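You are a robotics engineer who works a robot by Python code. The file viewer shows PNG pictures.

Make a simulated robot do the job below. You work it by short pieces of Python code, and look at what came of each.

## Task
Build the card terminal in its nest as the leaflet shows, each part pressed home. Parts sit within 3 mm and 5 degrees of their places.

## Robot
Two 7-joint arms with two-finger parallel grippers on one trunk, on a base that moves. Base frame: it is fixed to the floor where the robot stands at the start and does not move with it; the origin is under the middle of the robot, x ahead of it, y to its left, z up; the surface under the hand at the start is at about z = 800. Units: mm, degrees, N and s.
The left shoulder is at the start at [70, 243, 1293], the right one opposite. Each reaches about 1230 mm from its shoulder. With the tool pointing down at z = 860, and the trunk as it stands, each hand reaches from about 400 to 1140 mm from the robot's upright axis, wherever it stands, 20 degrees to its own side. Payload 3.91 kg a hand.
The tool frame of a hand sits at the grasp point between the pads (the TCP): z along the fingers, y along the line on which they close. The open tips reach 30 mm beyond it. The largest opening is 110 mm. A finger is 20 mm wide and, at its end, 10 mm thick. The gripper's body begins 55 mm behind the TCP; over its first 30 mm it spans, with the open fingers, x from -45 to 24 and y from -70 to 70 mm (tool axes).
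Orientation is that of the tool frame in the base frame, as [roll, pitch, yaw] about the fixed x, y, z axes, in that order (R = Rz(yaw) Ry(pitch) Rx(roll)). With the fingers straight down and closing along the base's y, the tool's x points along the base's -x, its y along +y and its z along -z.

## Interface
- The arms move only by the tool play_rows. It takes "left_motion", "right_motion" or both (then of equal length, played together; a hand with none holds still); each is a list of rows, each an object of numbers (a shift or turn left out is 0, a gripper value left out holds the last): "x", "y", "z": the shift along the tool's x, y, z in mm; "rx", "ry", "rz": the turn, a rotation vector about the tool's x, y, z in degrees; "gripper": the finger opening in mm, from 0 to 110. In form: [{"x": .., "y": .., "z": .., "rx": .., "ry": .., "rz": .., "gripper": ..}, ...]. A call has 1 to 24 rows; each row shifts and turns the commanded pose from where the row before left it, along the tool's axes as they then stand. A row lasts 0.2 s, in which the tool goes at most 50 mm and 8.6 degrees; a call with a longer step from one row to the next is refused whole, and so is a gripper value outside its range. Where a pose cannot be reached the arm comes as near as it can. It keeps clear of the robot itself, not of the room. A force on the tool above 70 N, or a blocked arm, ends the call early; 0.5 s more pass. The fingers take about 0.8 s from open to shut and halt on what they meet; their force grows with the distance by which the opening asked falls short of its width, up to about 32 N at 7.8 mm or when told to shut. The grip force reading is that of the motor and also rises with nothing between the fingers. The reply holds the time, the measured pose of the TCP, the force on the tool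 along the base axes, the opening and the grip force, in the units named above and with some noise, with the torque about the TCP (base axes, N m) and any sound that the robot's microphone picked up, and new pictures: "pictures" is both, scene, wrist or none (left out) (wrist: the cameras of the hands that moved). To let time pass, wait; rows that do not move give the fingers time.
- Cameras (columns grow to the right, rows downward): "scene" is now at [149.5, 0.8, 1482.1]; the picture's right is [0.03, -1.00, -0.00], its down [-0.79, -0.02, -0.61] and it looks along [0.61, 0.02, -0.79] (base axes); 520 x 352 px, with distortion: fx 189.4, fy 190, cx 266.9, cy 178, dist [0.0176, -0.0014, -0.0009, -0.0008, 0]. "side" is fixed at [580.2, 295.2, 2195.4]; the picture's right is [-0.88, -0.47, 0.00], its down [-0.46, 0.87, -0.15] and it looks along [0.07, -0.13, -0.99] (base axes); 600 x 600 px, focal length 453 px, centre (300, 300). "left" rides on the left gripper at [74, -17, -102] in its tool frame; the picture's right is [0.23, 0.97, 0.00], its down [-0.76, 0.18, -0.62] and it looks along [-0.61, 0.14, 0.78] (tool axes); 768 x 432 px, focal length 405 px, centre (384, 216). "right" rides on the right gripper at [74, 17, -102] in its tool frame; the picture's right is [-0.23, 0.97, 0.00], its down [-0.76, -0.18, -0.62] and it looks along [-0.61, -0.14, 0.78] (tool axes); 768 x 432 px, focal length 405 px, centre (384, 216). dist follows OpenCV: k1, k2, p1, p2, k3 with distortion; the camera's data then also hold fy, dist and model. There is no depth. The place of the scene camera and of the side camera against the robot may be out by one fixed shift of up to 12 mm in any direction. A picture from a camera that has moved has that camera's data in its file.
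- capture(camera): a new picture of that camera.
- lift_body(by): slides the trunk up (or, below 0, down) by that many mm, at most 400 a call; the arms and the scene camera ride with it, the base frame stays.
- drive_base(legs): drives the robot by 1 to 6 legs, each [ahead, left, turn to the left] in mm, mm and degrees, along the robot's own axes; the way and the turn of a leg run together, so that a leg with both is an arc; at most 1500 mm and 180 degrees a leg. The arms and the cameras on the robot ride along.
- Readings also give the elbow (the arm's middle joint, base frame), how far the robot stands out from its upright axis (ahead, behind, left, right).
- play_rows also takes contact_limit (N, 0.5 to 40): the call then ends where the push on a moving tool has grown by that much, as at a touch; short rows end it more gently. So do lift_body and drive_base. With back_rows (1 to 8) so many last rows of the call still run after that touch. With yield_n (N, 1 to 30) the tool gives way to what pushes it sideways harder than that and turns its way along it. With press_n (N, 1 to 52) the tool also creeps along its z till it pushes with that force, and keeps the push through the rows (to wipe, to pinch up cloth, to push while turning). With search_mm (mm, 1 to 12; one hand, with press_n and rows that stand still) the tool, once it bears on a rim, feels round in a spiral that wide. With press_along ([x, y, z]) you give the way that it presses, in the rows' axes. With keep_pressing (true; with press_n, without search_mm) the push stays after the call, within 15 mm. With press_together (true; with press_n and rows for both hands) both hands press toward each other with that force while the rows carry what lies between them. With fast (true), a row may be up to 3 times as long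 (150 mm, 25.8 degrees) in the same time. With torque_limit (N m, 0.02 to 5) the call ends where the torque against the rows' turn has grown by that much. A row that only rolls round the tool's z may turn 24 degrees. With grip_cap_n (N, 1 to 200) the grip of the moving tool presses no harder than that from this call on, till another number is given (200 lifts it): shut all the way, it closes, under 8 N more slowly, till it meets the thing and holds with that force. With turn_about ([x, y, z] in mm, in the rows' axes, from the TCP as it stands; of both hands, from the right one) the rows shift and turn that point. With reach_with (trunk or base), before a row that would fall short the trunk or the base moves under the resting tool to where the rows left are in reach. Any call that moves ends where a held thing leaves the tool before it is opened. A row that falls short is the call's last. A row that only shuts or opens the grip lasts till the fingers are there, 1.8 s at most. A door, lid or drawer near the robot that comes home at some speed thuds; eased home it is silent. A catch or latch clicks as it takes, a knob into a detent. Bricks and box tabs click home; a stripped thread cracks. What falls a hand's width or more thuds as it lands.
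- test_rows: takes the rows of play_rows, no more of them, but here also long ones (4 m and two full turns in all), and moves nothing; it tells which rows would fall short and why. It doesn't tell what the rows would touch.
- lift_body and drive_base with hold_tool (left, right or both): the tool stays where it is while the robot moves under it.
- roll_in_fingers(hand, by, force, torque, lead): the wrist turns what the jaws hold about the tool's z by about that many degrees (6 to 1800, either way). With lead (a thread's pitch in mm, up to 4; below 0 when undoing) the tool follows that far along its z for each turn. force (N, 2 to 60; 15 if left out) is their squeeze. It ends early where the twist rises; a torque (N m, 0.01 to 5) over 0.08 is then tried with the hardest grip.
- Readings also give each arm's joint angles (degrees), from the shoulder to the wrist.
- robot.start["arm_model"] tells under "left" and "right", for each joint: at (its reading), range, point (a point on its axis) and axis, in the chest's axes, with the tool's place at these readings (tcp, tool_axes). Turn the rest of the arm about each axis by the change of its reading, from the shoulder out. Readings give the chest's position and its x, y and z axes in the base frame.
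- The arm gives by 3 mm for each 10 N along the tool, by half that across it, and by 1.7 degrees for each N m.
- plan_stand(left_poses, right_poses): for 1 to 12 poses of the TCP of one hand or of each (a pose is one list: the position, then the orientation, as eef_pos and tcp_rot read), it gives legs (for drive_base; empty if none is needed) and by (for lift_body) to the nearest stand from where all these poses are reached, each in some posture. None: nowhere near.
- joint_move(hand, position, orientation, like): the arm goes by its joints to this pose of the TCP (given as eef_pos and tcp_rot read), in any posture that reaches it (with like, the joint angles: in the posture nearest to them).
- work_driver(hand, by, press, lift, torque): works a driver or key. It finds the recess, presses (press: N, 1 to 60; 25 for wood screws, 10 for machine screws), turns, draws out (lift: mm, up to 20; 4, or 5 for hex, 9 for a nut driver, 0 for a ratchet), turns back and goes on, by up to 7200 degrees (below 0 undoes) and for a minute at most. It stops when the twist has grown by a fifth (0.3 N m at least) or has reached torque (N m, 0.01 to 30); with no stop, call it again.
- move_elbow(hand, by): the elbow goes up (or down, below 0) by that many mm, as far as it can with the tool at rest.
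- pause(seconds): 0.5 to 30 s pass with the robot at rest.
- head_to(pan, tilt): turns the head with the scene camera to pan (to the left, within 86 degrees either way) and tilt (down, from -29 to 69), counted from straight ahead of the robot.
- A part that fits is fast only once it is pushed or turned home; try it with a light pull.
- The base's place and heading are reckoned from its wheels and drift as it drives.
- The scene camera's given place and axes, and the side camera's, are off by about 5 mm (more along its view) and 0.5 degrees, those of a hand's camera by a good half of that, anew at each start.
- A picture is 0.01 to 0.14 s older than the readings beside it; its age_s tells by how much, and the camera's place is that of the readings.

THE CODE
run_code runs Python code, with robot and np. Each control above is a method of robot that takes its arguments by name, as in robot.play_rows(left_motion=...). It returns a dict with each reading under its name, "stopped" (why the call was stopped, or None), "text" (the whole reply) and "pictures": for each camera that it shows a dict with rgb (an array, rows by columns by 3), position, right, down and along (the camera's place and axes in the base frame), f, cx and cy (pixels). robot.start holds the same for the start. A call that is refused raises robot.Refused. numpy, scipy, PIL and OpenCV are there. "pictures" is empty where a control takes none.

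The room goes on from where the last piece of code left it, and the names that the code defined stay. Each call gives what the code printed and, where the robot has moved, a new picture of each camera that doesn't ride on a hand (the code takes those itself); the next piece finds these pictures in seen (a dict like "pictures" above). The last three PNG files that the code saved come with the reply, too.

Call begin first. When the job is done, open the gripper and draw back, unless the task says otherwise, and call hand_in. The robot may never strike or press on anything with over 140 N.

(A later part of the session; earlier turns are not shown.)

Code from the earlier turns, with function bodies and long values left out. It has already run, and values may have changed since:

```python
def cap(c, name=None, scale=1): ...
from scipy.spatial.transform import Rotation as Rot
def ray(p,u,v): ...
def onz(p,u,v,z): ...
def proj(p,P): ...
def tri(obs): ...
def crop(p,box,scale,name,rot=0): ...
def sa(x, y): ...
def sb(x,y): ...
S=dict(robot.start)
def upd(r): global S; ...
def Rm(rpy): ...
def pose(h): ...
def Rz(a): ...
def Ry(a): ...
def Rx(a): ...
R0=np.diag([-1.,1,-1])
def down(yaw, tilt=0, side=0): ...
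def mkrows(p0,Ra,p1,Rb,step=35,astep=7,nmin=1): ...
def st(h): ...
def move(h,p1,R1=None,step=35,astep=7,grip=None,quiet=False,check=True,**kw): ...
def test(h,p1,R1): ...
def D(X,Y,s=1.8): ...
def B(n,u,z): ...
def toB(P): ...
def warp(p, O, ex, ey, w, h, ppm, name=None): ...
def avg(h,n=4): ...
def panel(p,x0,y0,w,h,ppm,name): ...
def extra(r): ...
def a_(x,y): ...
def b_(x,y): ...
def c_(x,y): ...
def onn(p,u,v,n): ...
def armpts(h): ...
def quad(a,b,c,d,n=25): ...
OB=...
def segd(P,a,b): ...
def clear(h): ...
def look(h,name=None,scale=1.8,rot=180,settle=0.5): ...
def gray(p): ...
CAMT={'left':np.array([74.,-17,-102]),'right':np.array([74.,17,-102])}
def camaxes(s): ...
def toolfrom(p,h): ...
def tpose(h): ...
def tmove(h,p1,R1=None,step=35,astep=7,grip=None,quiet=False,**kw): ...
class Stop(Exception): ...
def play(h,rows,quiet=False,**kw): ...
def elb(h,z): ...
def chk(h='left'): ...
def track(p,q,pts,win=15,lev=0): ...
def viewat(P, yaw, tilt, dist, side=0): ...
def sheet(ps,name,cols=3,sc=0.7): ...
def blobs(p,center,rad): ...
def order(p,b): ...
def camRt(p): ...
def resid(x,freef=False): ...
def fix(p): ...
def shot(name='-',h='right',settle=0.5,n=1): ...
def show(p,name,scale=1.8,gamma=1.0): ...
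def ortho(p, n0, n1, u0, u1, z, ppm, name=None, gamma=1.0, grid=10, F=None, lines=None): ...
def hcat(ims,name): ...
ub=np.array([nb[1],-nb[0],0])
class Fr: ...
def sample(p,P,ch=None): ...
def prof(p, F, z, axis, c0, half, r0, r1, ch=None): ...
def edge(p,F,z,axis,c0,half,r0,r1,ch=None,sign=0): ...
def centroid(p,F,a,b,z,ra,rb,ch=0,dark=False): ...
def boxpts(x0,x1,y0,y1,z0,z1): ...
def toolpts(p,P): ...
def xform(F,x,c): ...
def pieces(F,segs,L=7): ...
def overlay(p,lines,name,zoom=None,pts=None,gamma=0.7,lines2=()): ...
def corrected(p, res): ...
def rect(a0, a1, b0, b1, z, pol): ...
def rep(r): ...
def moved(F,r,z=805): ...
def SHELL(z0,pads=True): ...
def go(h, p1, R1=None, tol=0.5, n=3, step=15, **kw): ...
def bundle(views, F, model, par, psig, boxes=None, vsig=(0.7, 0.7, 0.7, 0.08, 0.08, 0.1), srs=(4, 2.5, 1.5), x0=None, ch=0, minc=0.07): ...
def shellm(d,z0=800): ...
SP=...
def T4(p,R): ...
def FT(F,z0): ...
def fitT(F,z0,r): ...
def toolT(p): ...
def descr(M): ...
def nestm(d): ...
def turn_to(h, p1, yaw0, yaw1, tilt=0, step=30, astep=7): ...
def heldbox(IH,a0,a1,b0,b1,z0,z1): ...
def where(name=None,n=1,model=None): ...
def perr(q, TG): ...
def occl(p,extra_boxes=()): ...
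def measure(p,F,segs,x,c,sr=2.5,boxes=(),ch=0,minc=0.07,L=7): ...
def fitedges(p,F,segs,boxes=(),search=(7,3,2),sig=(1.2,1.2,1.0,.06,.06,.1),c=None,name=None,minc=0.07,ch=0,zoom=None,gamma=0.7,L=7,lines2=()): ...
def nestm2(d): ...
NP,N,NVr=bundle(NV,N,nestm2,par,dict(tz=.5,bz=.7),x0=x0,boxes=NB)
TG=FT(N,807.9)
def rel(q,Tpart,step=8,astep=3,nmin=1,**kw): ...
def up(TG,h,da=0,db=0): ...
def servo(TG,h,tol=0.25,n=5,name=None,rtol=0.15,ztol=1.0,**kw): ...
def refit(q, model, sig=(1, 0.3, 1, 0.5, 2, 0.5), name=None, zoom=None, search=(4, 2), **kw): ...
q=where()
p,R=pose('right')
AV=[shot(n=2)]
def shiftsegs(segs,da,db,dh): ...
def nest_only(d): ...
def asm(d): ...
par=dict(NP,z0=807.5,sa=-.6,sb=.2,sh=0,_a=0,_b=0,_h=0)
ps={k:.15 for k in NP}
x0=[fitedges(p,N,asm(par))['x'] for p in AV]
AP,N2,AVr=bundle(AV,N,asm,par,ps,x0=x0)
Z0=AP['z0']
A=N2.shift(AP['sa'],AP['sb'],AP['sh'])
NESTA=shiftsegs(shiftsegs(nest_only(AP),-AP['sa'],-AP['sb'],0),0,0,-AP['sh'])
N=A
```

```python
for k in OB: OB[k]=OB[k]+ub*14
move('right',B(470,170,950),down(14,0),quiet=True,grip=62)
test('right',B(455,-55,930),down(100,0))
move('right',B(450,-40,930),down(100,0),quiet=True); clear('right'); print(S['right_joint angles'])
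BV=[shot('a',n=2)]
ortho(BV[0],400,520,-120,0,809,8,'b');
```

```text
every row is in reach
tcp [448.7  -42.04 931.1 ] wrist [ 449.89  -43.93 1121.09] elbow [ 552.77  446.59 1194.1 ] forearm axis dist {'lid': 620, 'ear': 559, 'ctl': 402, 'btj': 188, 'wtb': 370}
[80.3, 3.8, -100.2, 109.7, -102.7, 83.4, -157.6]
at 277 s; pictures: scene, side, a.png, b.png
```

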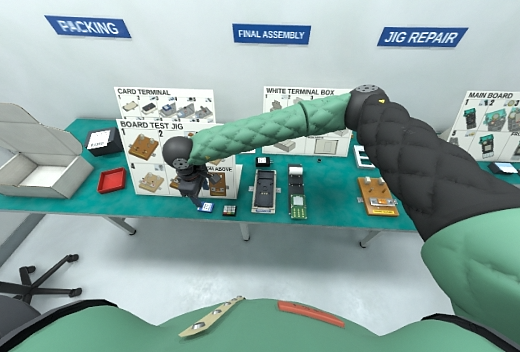

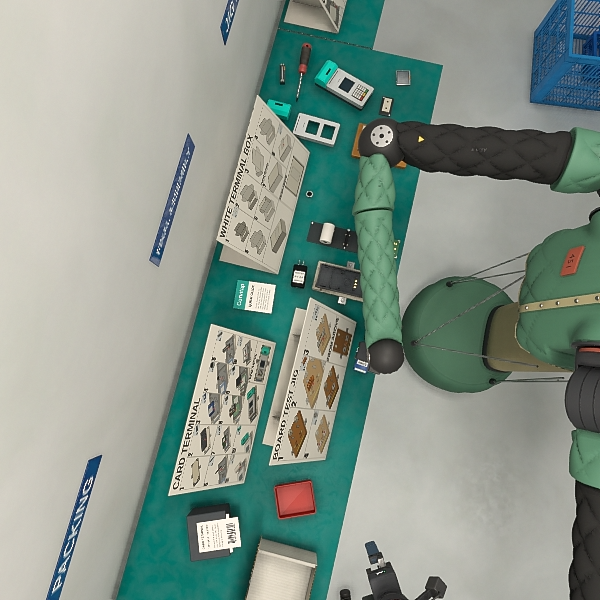

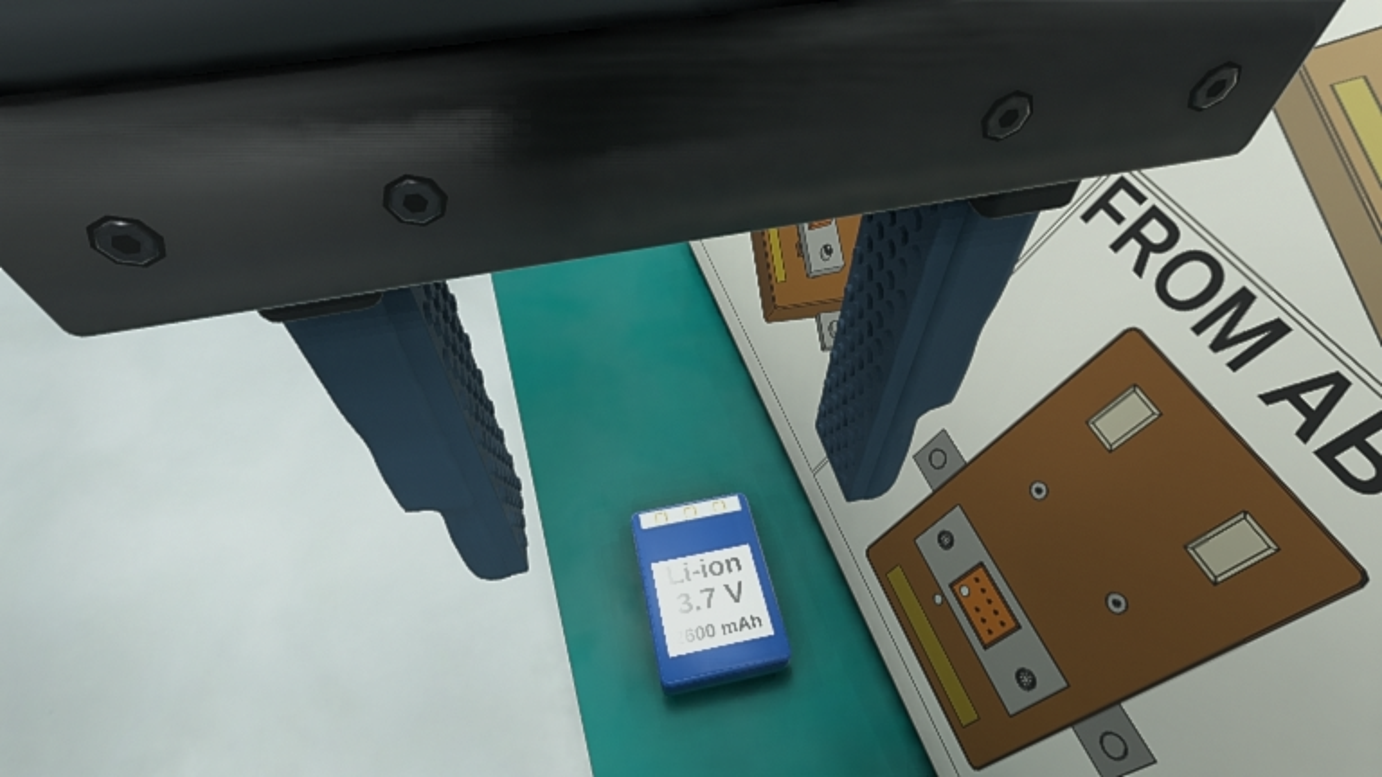

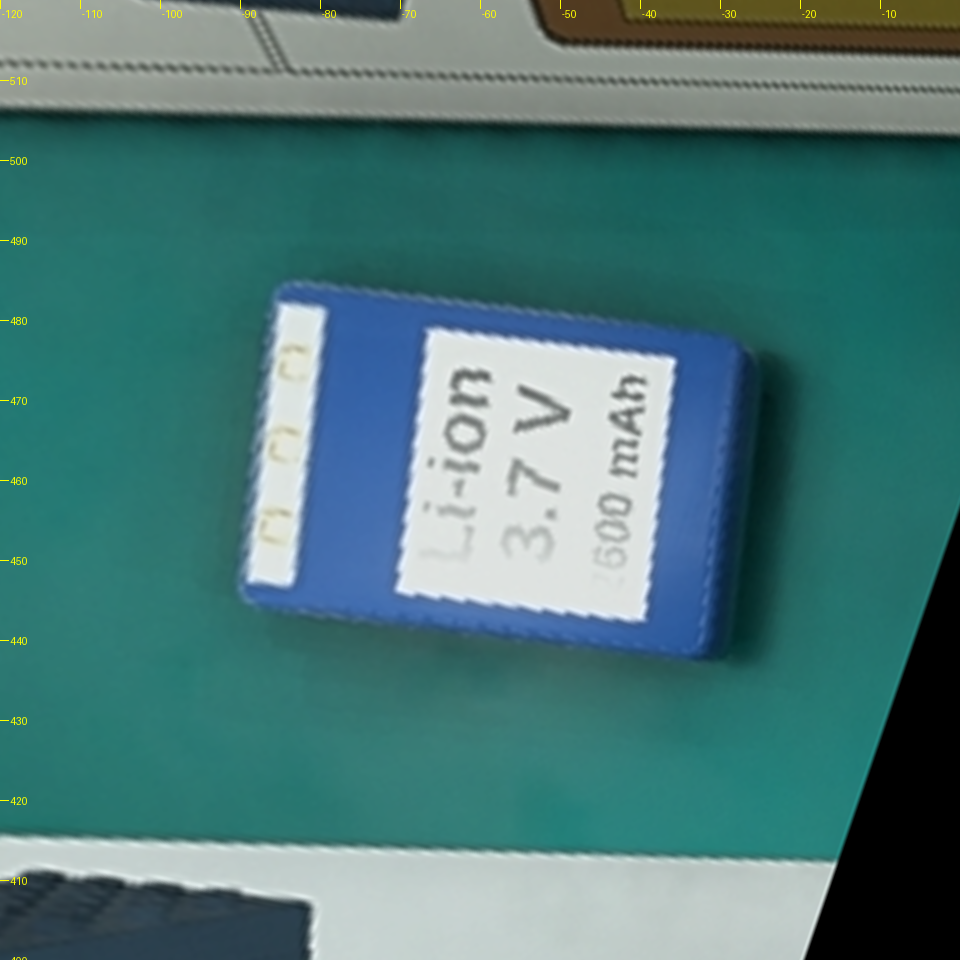

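```python
def overhead(P,yaw,ht,tilt=-23):
    R=down(yaw,tilt); return np.array(P)+[0,0,ht]-R@CAMT['right'],R
Bt=Fr(B(461.5,-58.5,0),99.2)
p,R=overhead(Bt(0,0,809),99.2,185); print(toB(p)); move('right',p,R,quiet=True); BV.append(shot(n=3)); clear('right')
move('right',Bt(0,0,862),down(99.2),quiet=True,step=15); BV.append(shot(n=3)); clear('right')
hcat([ortho(BV[i],-40,40,-30,30,809,11,F=Bt,grid=5) for i in(1,2)],'a'); print(Bt.inv(BV[1]['position']))
```

```text
[481.57 -84.67 871.19]
tcp [483.98 -83.04 870.7 ] wrist [ 491.84 -156.56 1045.72] elbow [ 539.5   330.18 1190.6 ] forearm axis dist {'lid': 497, 'ear': 429, 'ctl': 332, 'btj': 127, 'wtb': 370}
tcp [461.31 -58.86 864.7 ] wrist [ 461.6  -58.5 1054.7] elbow [ 542.9   431.04 1159.5 ] forearm axis dist {'lid': 600, 'ear': 531, 'ctl': 361, 'btj': 153, 'wtb': 362}
[ -1.71   2.62 994.45]
at 281 s; pictures: scene, side, a.png
```

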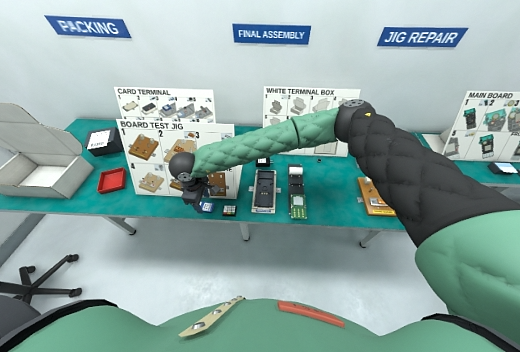

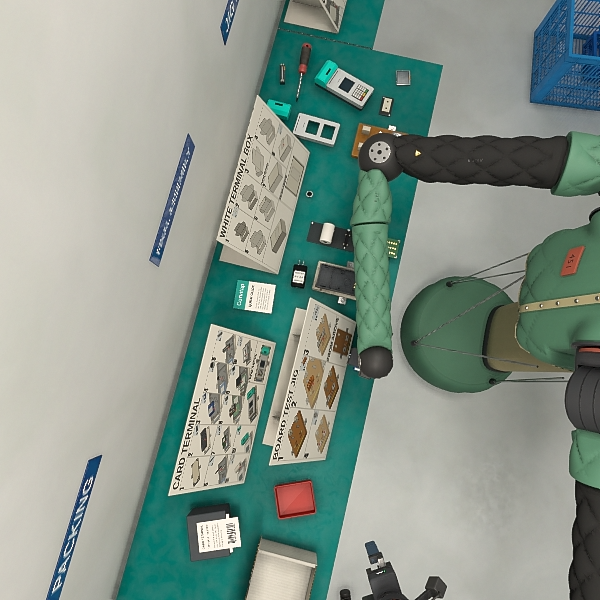

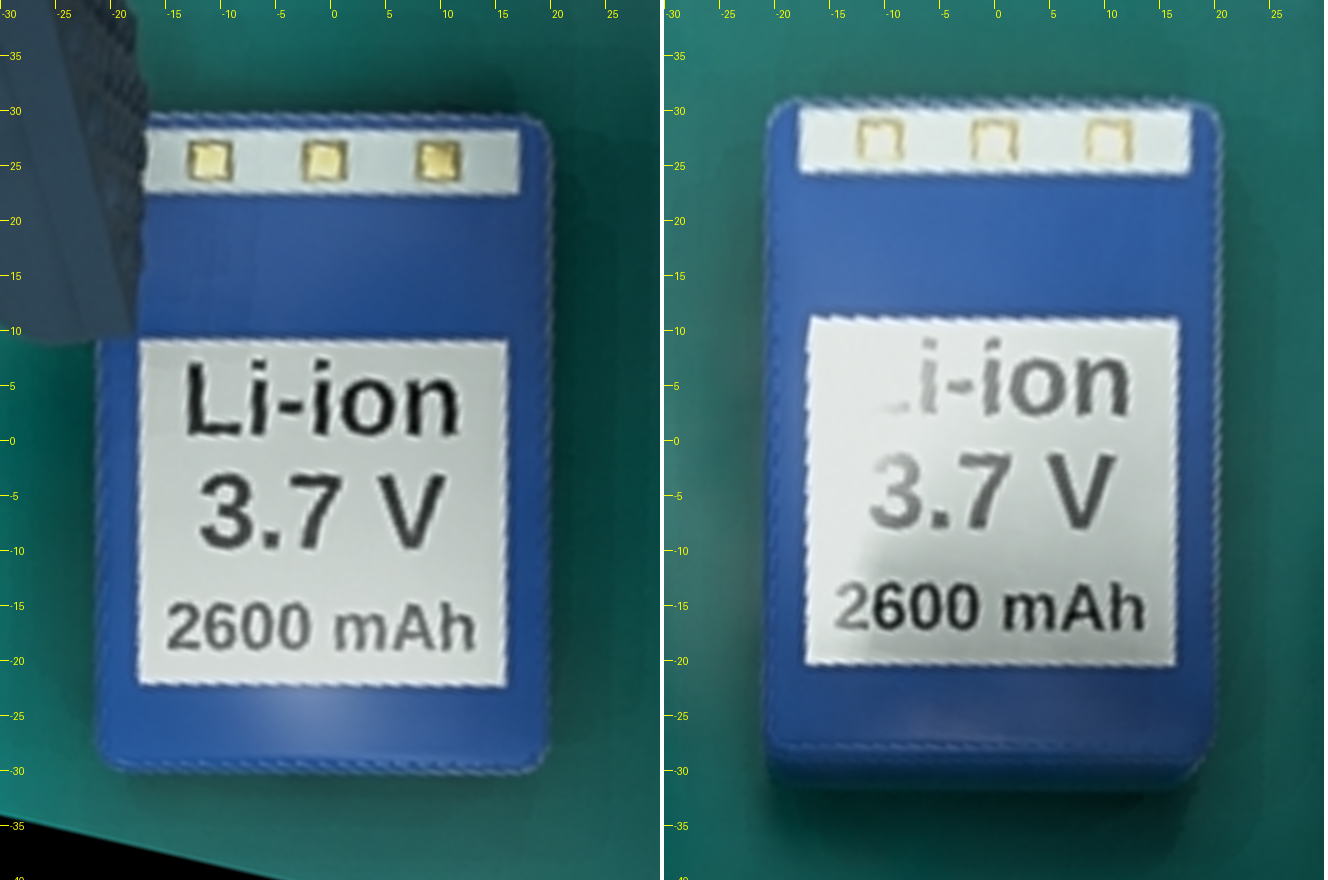

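```python
def batm(d,z0=800):
    z=z0+d['h']; return rect(d['la']-d['ll'],d['la']+d['ll'],-d['lw'],d['lw'],z,1)+rect(d['s0'],d['s1'],-d['sw'],d['sw'],z,1)[2:]+rect(d['s0'],d['s1'],-d['sw'],d['sw'],z,1)[:1]
par=dict(h=9.5,la=-6.4,ll=15.7,lw=16.75,s0=22.5,s1=28.4,sw=17.7)
x0=[fitedges(p,Bt,batm(par),sig=(2,2,1,.06,.06,.3))['x'] for p in BV]
BP,Bt,BVr=bundle(BV,Bt,batm,par,dict(la=.01),x0=x0); print(Bt)
q=BVr[1]; z=800+BP['h']-1.5
print('outline',[edge(q,Bt,z,'a',a,2,-10,12,2) for a in(-29.7,29.7)],[edge(q,Bt,z,'b',b,2,-25,0,2) for b in(-20.5,20.5)])
def lower(P,R,step=4,cl=3):
    r=tmove('right',P,R,step=step,quiet=True,contact_limit=cl); print('lower: stop',bool(r['stopped']),'F',S['right_ft_force'])
def approach(F,model,z,da=0,db=0,yaw=None,sig=(2,2,1.5,.06,.06,.3),name=None,step=4,cl=3,**kw):
    # register on the part itself, then move the TCP to (da,db,z) of its frame
    p=shot(); r=fitedges(p,F,model,sig=sig,name=name,**kw); q=corrected(p,r)
    print('  at',F.inv(q['tp']),'n',r['n'],'rms %.2f'%r['rms'])
    if z is None: return q
    rows=mkrows(q['tp'],q['tR'],F(da,db,z),down(F.hd if yaw is None else yaw),step,3)
    r=play('right',rows,quiet=True,contact_limit=cl); return q
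approach(Bt,batm(BP),842)
approach(Bt,batm(BP),831.3,step=2.5)
q=approach(Bt,batm(BP),None,name='a'); st('right')
```

```text
{'h': '11.20±1.33', 'la': '-6.40±0.01', 'll': '15.48±0.12', 'lw': '16.52±0.13', 's0': '22.12±0.23', 's1': '28.40±2.00', 'sw': '17.44±0.19', '_a': '0.17±0.54', '_b': '-0.46±0.44', '_h': '-0.38±0.18'}
 view 0 25 rms 0.08 [ 0.03 -0.05 -0.3  -0.01 -0.   -0.01]
 view 1 21 rms 0.13 [-0.05 -0.25  0.15 -0.01  0.    0.01]
 view 2 25 rms 0.07 [-0.03  0.31  0.35  0.02 -0.   -0.  ]
Fr(B=[461.06 -58.72], hd=98.82)
outline [-30.04, 28.16] [-20.53, 20.51]
  at [  0.82  -0.3  864.19] n 25 rms 0.07
  at [  0.09   1.57 839.36] n 25 rms 0.06
  at [ -0.12  -0.67 832.68] n 25 rms 0.07
right t 285.7 pos [426.3, 181.4, 833.4] rot [-179.7, 0.1, -81.4] F [-1.7, 0.0, -0.4] M [-0.02, 0.01, 0.02] w 62.0 gf 0.0 stop None
at 286 s; pictures: scene, side, a.png
```

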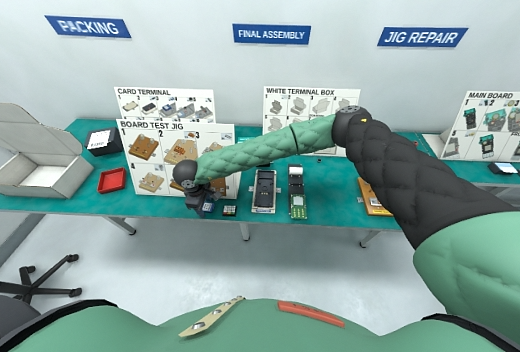

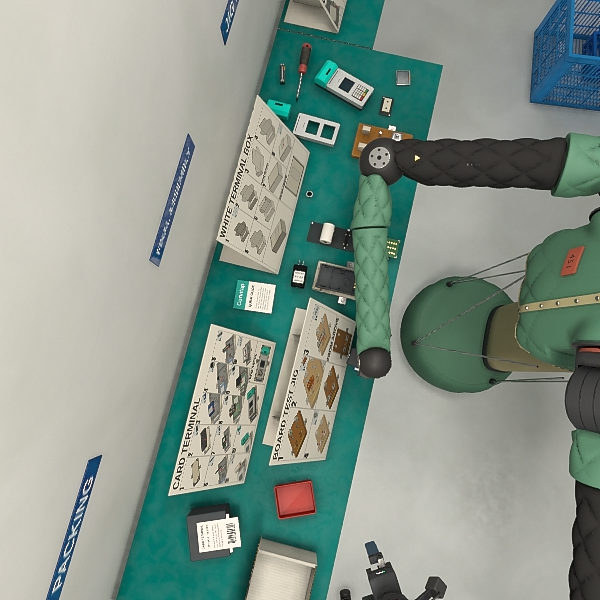

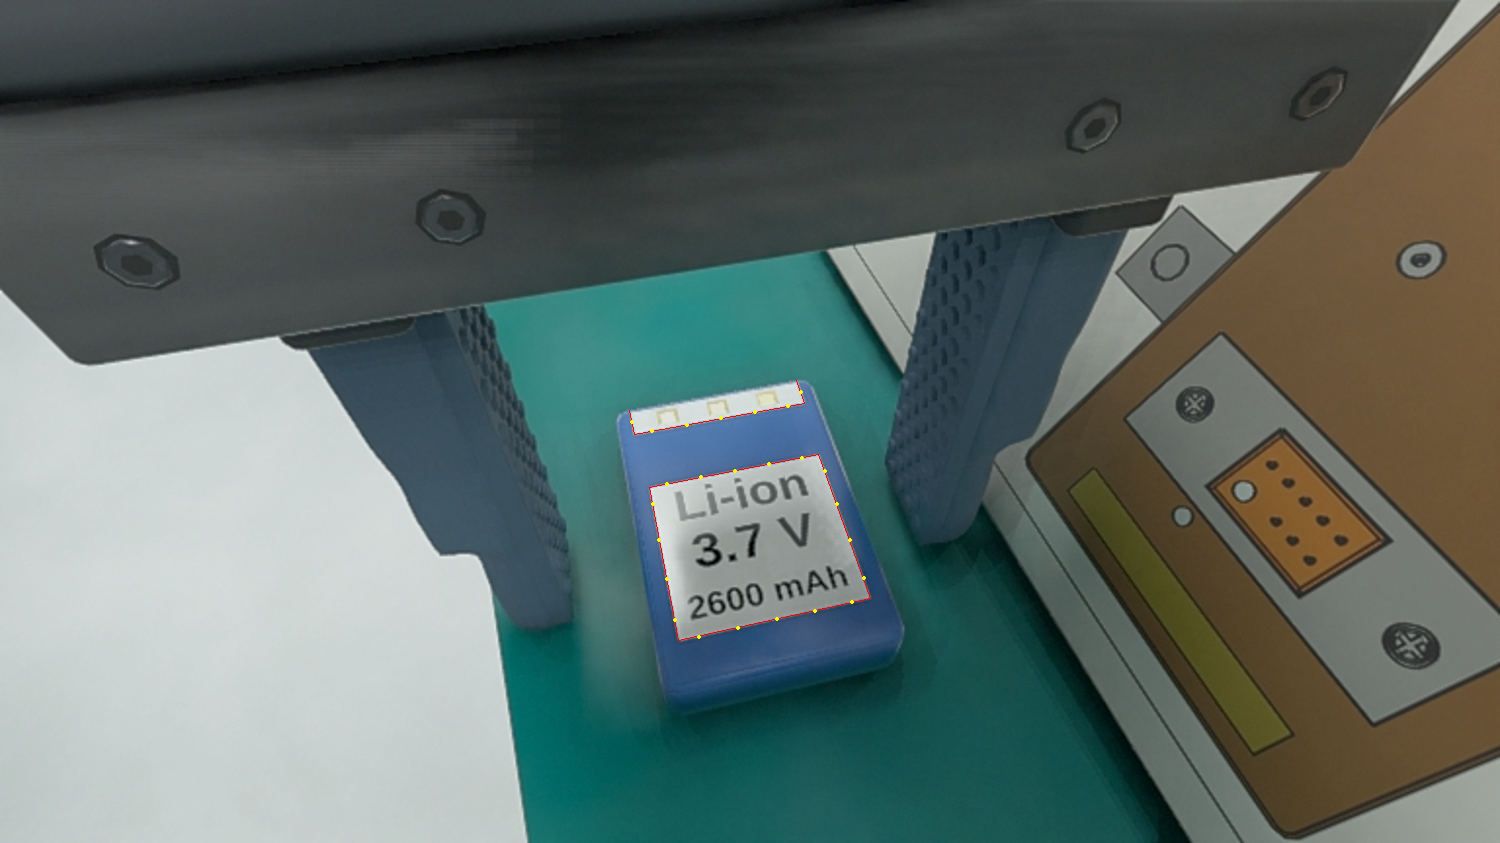

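```python
def touch(d=6,cl=2,step=1):
    n=int(np.ceil(d/step)); r=play('right',[dict(z=step)]*n,quiet=True,contact_limit=cl); print('touch',bool(r['stopped']),'F',S['right_ft_force']); return bool(r['stopped'])
touch(6,3)
pt=shot(n=2); st('right'); r=fitedges(pt,Bt,batm(BP),sig=(2,2,2,.06,.06,.3)); qt=corrected(pt,r); print('touch pose',Bt.inv(qt['tp']),'readings',pt['tp'][2],pt['rp'][2])
BVt=qt
play('right',[dict(z=-1.5)],quiet=True)
q=approach(Bt,batm(BP),None)
play('right',[dict(gripper=0)],grip_cap_n=20)
G0=shot('b',n=2)
r=fitedges(G0,Bt,batm(BP),c=Bt(0,0,805),sig=(2,2,2,.15,.15,1)); rep(r)
IH=np.linalg.inv(toolT(G0))@fitT(Bt,800,r); print(descr(IH@T4([0,0,0],R0)))
hcat([ortho(BVr[1],-35,35,-25,25,800+BP['h']-1,12,F=Bt,grid=5,lines=[[(-29.6,-20.4),(-29.6,20.4),(29.6,20.4),(29.6,-20.4),(-29.6,-20.4)]]),ortho(qt,-35,35,-25,25,801,12,F=Bt,grid=5,lines=[[(-29.6,-20.4),(-29.6,20.4),(29.6,20.4),(29.6,-20.4),(-29.6,-20.4)]])],'a')
```

```text
>> stopped in row 4 (right hand): the force on the tool changed by as much as was asked; the commanded pose now lies on the row's line, as far along as the tool got
touch True F [0.2, 0.0, 0.3]
right t 287.6 pos [427.6, 180.1, 829.4] rot [-179.7, 0.1, -81.4] F [0.3, 0.4, -0.8] M [0.02, 0.01, -0.01] w 62.0 gf 0.0 stop None
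touch pose [  0.08  -0.92 829.72] readings 830.6597809367775 829.4
  at [ -0.09  -0.92 831.2 ] n 25 rms 0.09
right t 289.9 pos [427.5, 180.7, 832.7] rot [179.9, -0.1, -81.5] F [0.4, 0.1, 1.3] M [0.08, -0.03, 0.02] w 39.1 gf 18.2 stop None
n 25 rms 0.06 x [-0.81  0.91  2.39  0.02 -0.01  0.05] sd [0.06 0.18 0.28 0.14 0.15 0.19]
xyz [ 0.62  0.72 31.63] rotvec [-0.03  0.07 -0.24]
at 290 s; pictures: scene, side, b.png, a.png
```

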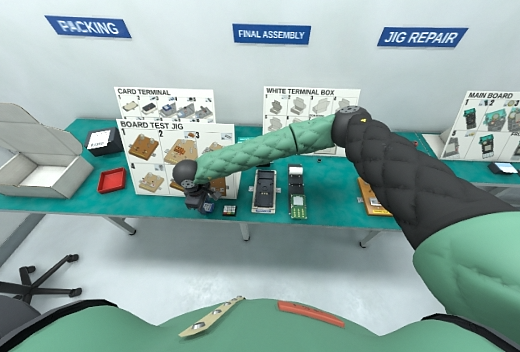

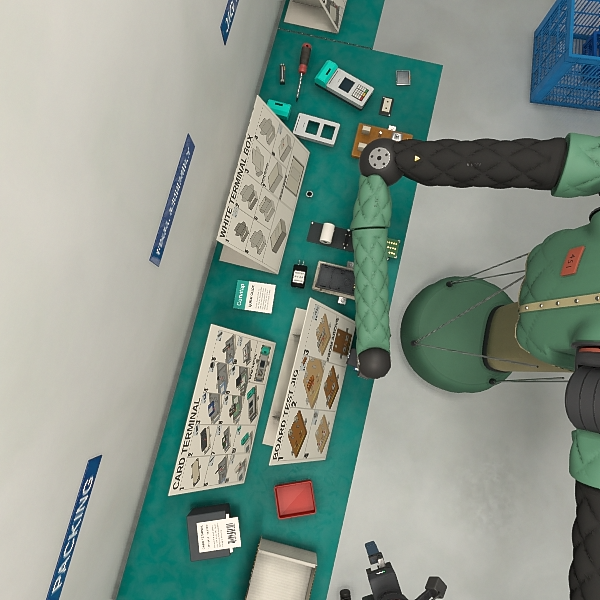

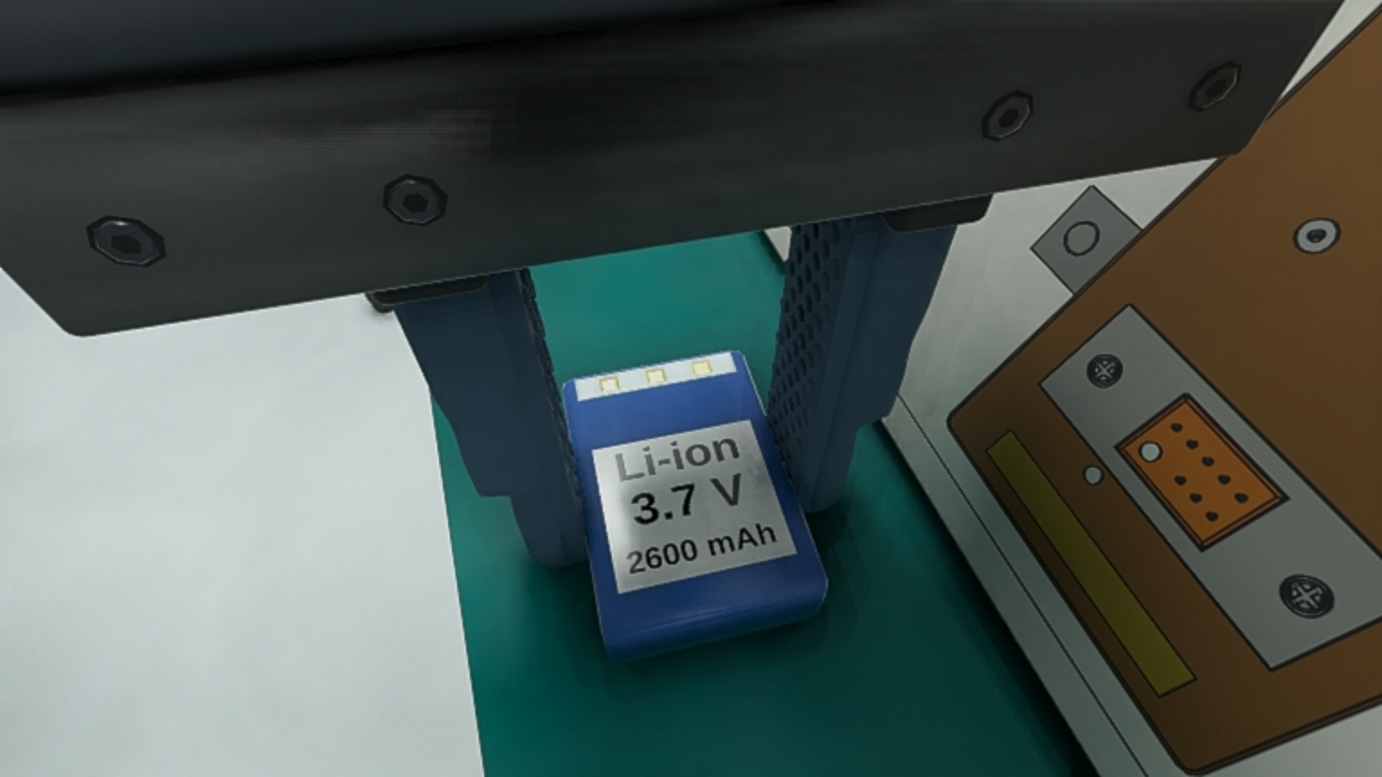

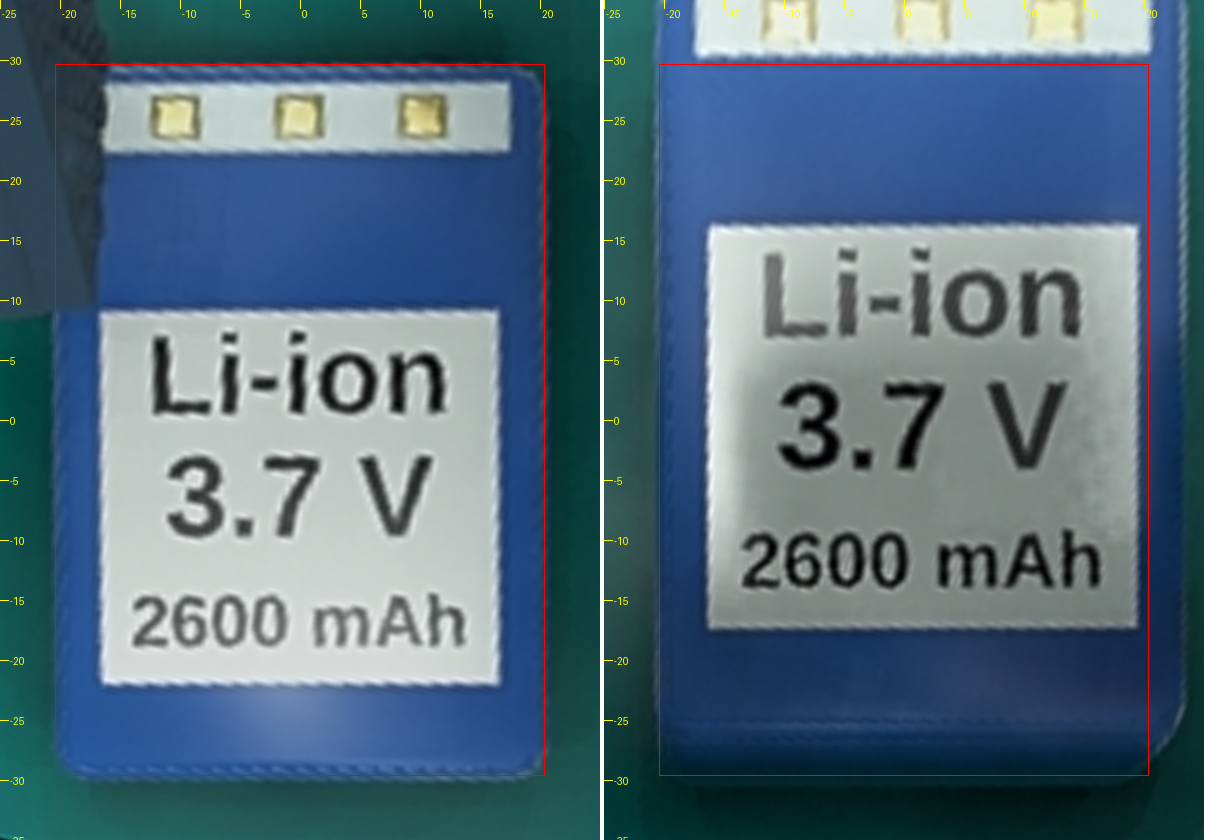

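```python
def rel(q,Tpart,step=8,astep=3,nmin=1,gain=1.0,**kw):
    Td=Tpart@np.linalg.inv(IH); Tc=toolT(q)
    if gain!=1:
        # part's sideways and turn errors are corrected only partly
        Pc=Tc@IH; P=np.eye(4); P[:3,3]=Pc[:3,3]+(Tpart[:3,3]-Pc[:3,3])*[gain,gain,1]
        P[:3,:3]=Rot.from_rotvec(Rot.from_matrix(Tpart[:3,:3]@Pc[:3,:3].T).as_rotvec()*gain).as_matrix()@Pc[:3,:3]; Td=P@np.linalg.inv(IH)
    rows=mkrows(q['tp'],q['tR'],Td[:3,3],Td[:3,:3],step,astep,nmin)
    return play('right',rows,quiet=True,**kw)
def servo(TG,h,tol=0.25,n=5,name=None,rtol=0.3,ztol=1.0,gain=0.6,**kw):
    for i in range(n+1):
        q=where(name); e,r=perr(q,TG); print('  servo',e,r,'n',q['fit']['n'],'rms %.2f'%q['fit']['rms'],'sd',q['fit']['sd'][:3],'F',S['right_ft_force'])
        if (np.abs(e[:2]).max()<tol and abs(e[2]-h)<ztol and np.abs(r).max()<rtol) or i==n: break
        rr=rel(q,up(TG,h),gain=gain if np.abs(e[:2]).max()<1.5 else 0.9,**kw)
        if rr['stopped']: q=where(name); print('  touched',perr(q,TG)); break
    return q
def lift(d,step=15):
    n=int(np.ceil(d/step)); p,R=pose('right'); v=R.T@np.array([0,0,d/n]); play('right',[dict(x=v[0],y=v[1],z=v[2])]*n,quiet=True)
def hover(TG,h,step=25):
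    Td=up(TG,h)@np.linalg.inv(IH); move('right',Td[:3,3],Td[:3,:3],step=step,quiet=True)
lift(10,4); q=shot(); IH=refit(q,batm(BP,0))
lift(70)
move('right',B(455,130,920),down(60,0),quiet=True,step=25)
TG=FT(A.shift(-53.55,0),Z0+2.6); HB=[heldbox(IH,-30.5,30.5,-21,21,0,11.5)]
hover(TG,65); hover(TG,22,step=12)
q=where(); IH=refit(q,batm(BP,0))
q=servo(TG,14,tol=.4,n=2,contact_limit=4)
q=servo(TG,7,tol=.25,n=4,contact_limit=4,name='a')
```

```text
refit n 25 rms 0.05 x [ 0.02 -0.02 -0.02 -0.1  -0.06 -0.01] sd [0.26 0.1  0.35 0.37 0.37 0.19]
  refit n 25 rms 0.07 x [ 0.07 -0.02 -0.14  0.03 -0.02  0.01] sd [0.26 0.1  0.36 0.37 0.37 0.19]
  servo [-0.48 -1.47 20.9 ] [ 0.45 -0.24  0.37] n 70 rms 0.14 sd [0.14 0.14 0.12] F [0.6, -0.5, -0.9]
  servo [ 0.46 -1.02 13.44] [-0.09 -0.27  0.37] n 65 rms 0.13 sd [0.13 0.13 0.11] F [-1.6, 0.5, 0.4]
  servo [-0.46  0.11 15.04] [-0.17 -0.17 -0.15] n 65 rms 0.17 sd [0.13 0.14 0.11] F [0.4, 0.6, -0.3]
  servo [-0.48  0.13 15.03] [-0.17 -0.18 -0.15] n 65 rms 0.15 sd [0.13 0.14 0.11] F [0.3, 0.0, -0.6]
  servo [ 0.33 -0.26  6.84] [ 0.27 -0.13 -0.13] n 61 rms 0.16 sd [0.13 0.13 0.11] F [0.2, -0.9, -1.1]
  servo [ 0.27 -0.    7.43] [ 0.31 -0.09 -0.17] n 62 rms 0.15 sd [0.13 0.13 0.11] F [0.2, -0.6, -1.3]
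  servo [-0.79  0.25  7.01] [-0.26 -0.05  0.35] n 61 rms 0.17 sd [0.13 0.13 0.11] F [-0.2, -0.1, -0.3]
  servo [0.31 0.74 5.98] [ 0.15  0.03 -0.16] n 64 rms 0.15 sd [0.12 0.13 0.11] F [-0.3, -0.6, -0.8]
at 307 s; pictures: scene, side, a.png
```

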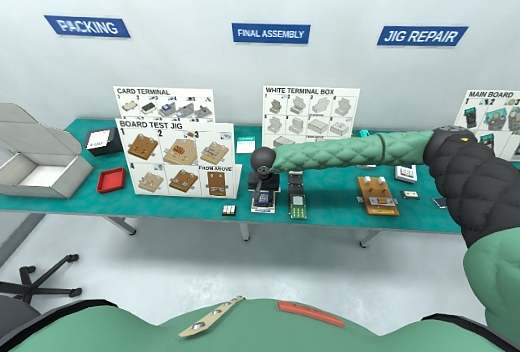

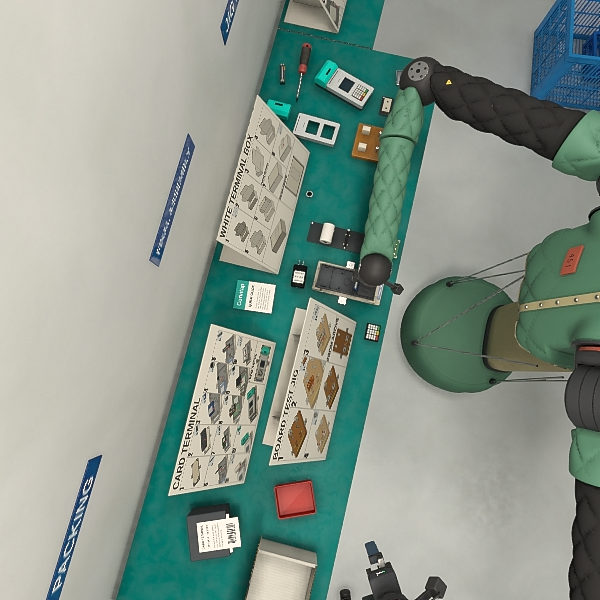

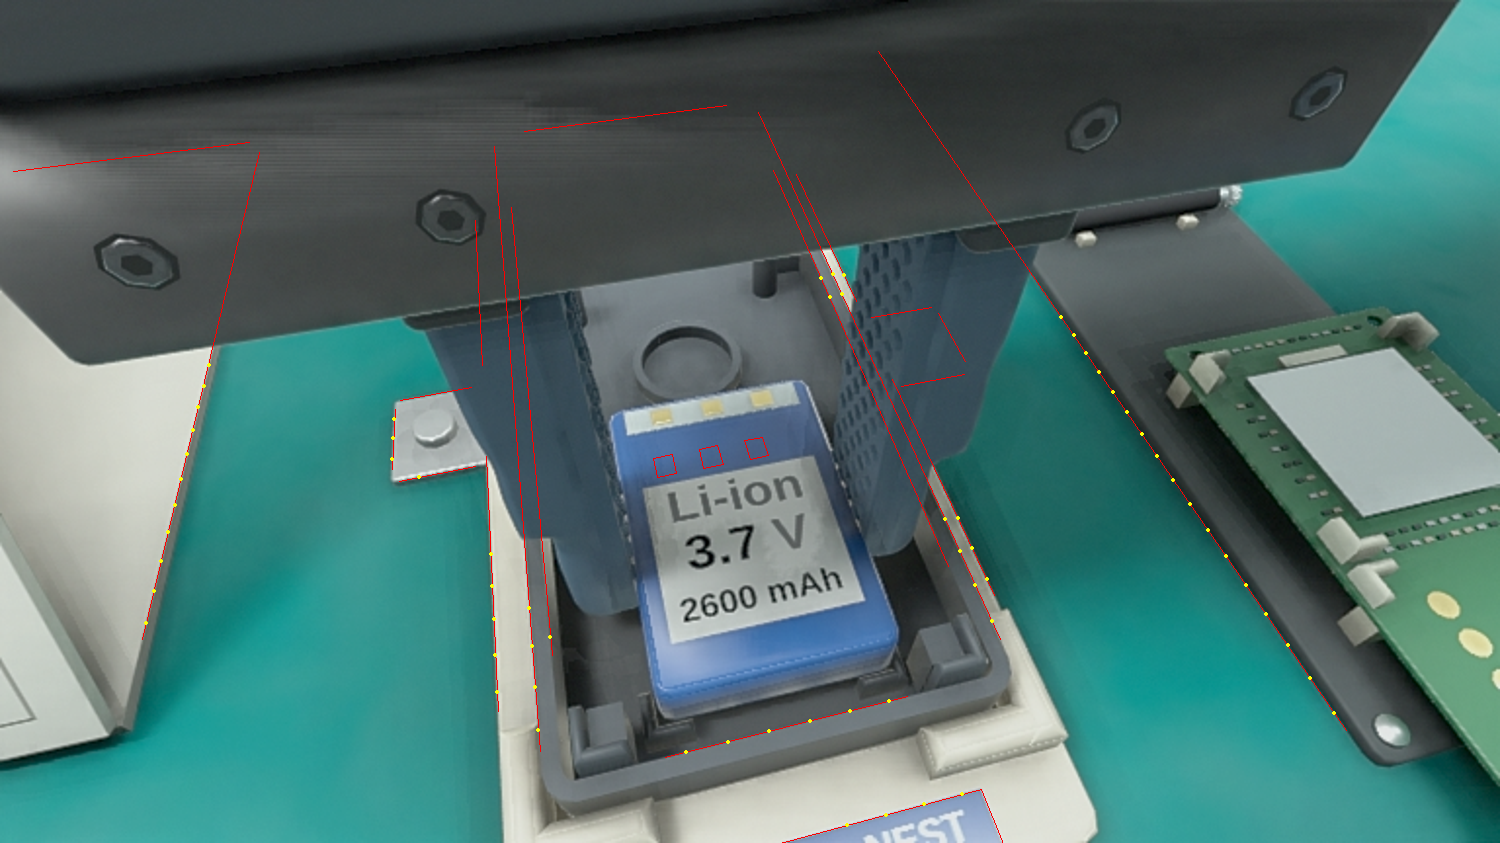

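```python
def status(model=None,name='a',zoom=None,**kw):
    global IH
    q=where(name if zoom is None else None)
    if model is not None: IH=refit(q,model,**kw)
    e,r=perr(q,TG); print('STATUS part',e,r,'F',A.inv(A.o+np.array(S['right_ft_force'])),'M',S['right_moment'],'w',S['right_grip_width'])
    if zoom is not None: overlay(q,[],name,zoom)
    return q
r=rel(q,up(TG,-2),step=1.2,gain=0.6,contact_limit=4)
q=status(batm(BP,0),zoom=(230,20,540,290))
```

```text
>> heard: snap | stopped in row 7 (right hand): the force on the tool changed by as much as was asked; the commanded pose now lies on the row's line, as far along as the tool got
  refit n 25 rms 0.05 x [ 0.03  0.02 -0.03 -0.03 -0.05  0.  ] sd [0.26 0.1  0.35 0.37 0.37 0.19]
STATUS part [3.53 0.1  0.91] [ 0.26 -0.08 -0.08] F [ 1.14 -4.15  0.9 ] M [0.07, 0.0, 0.02] w 39.1
at 309 s; pictures: scene, side, a.png
```

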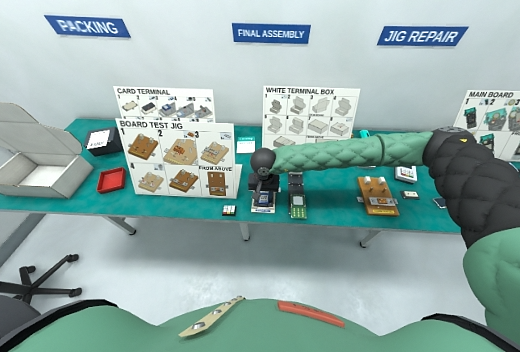

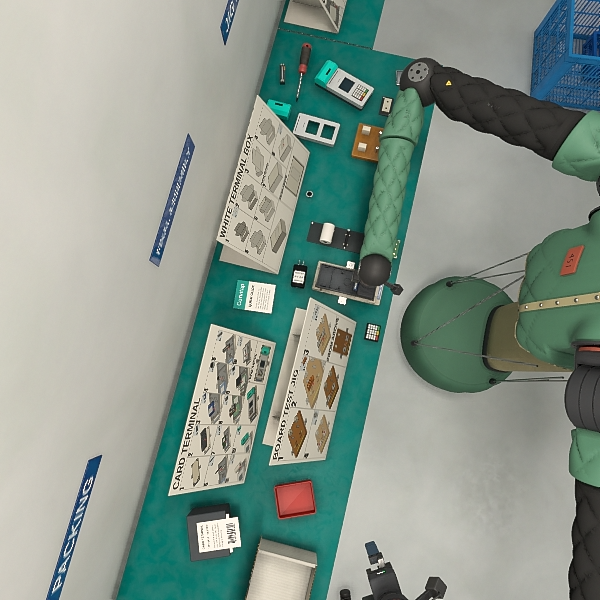

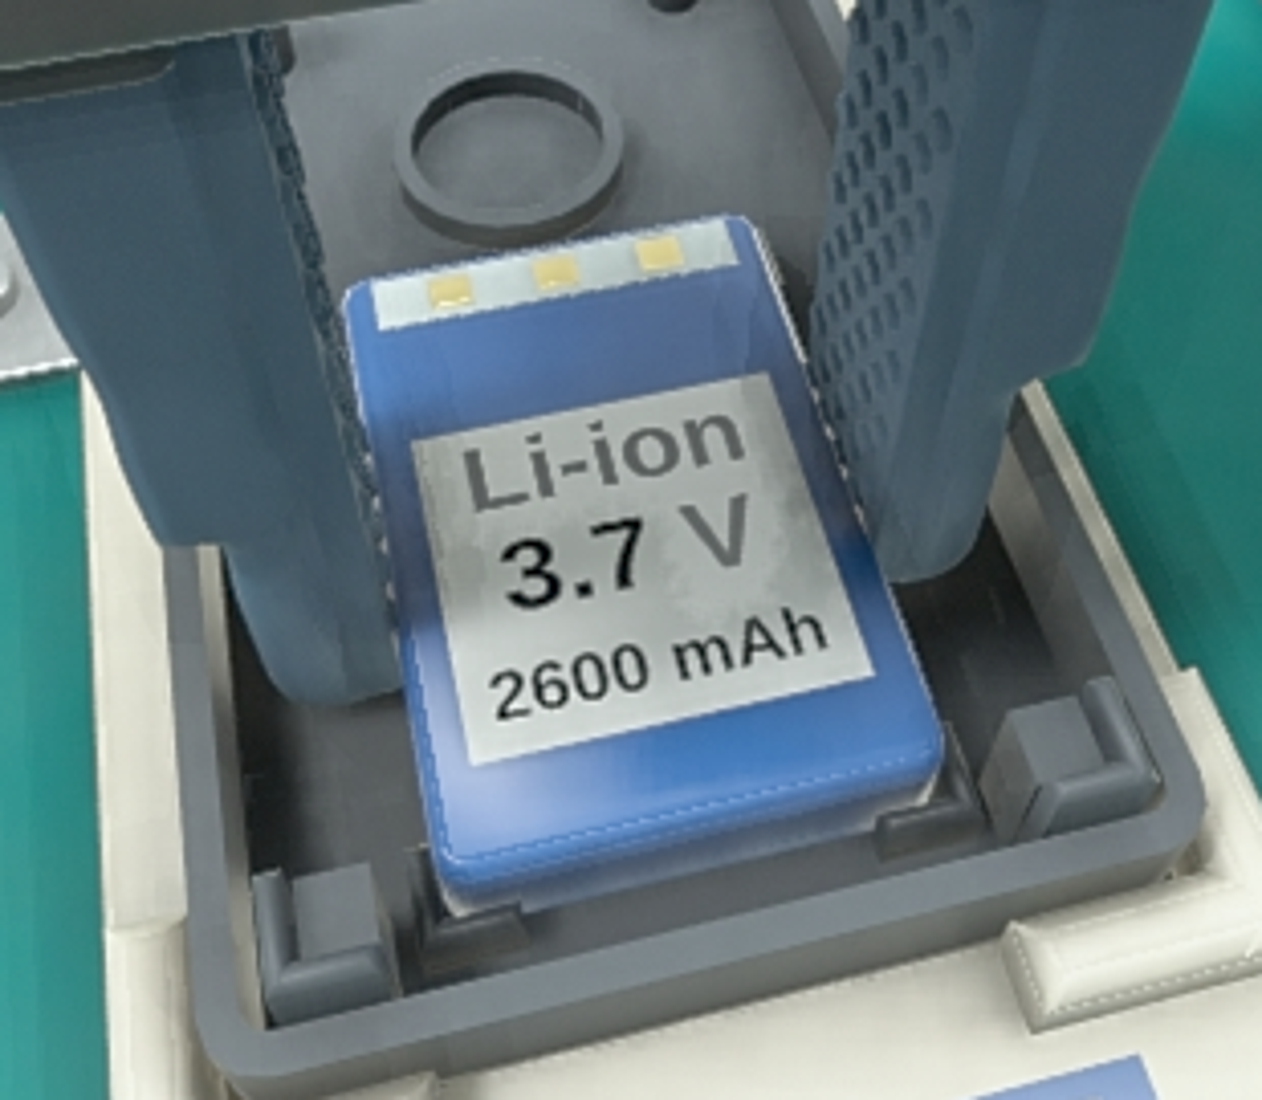

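```python
q=where('a'); rep(q['fit']); print(perr(q,TG), A.inv(q['tp']),A.inv(q['rp']),A.inv(q['tp']-q['off']))
```

```text
n 56 rms 0.17 x [-1.24  0.43  1.   -0.02  0.03 -0.04] sd [0.16 0.13 0.11 0.04 0.05 0.05]
(array([3.53, 0.1 , 0.94]), array([ 0.3 , -0.08, -0.09])) [-49.53   1.01 843.  ] [-52.37   0.33 843.4 ] [-50.7    0.36 843.96]
at 310 s; pictures: scene, side, a.png
```

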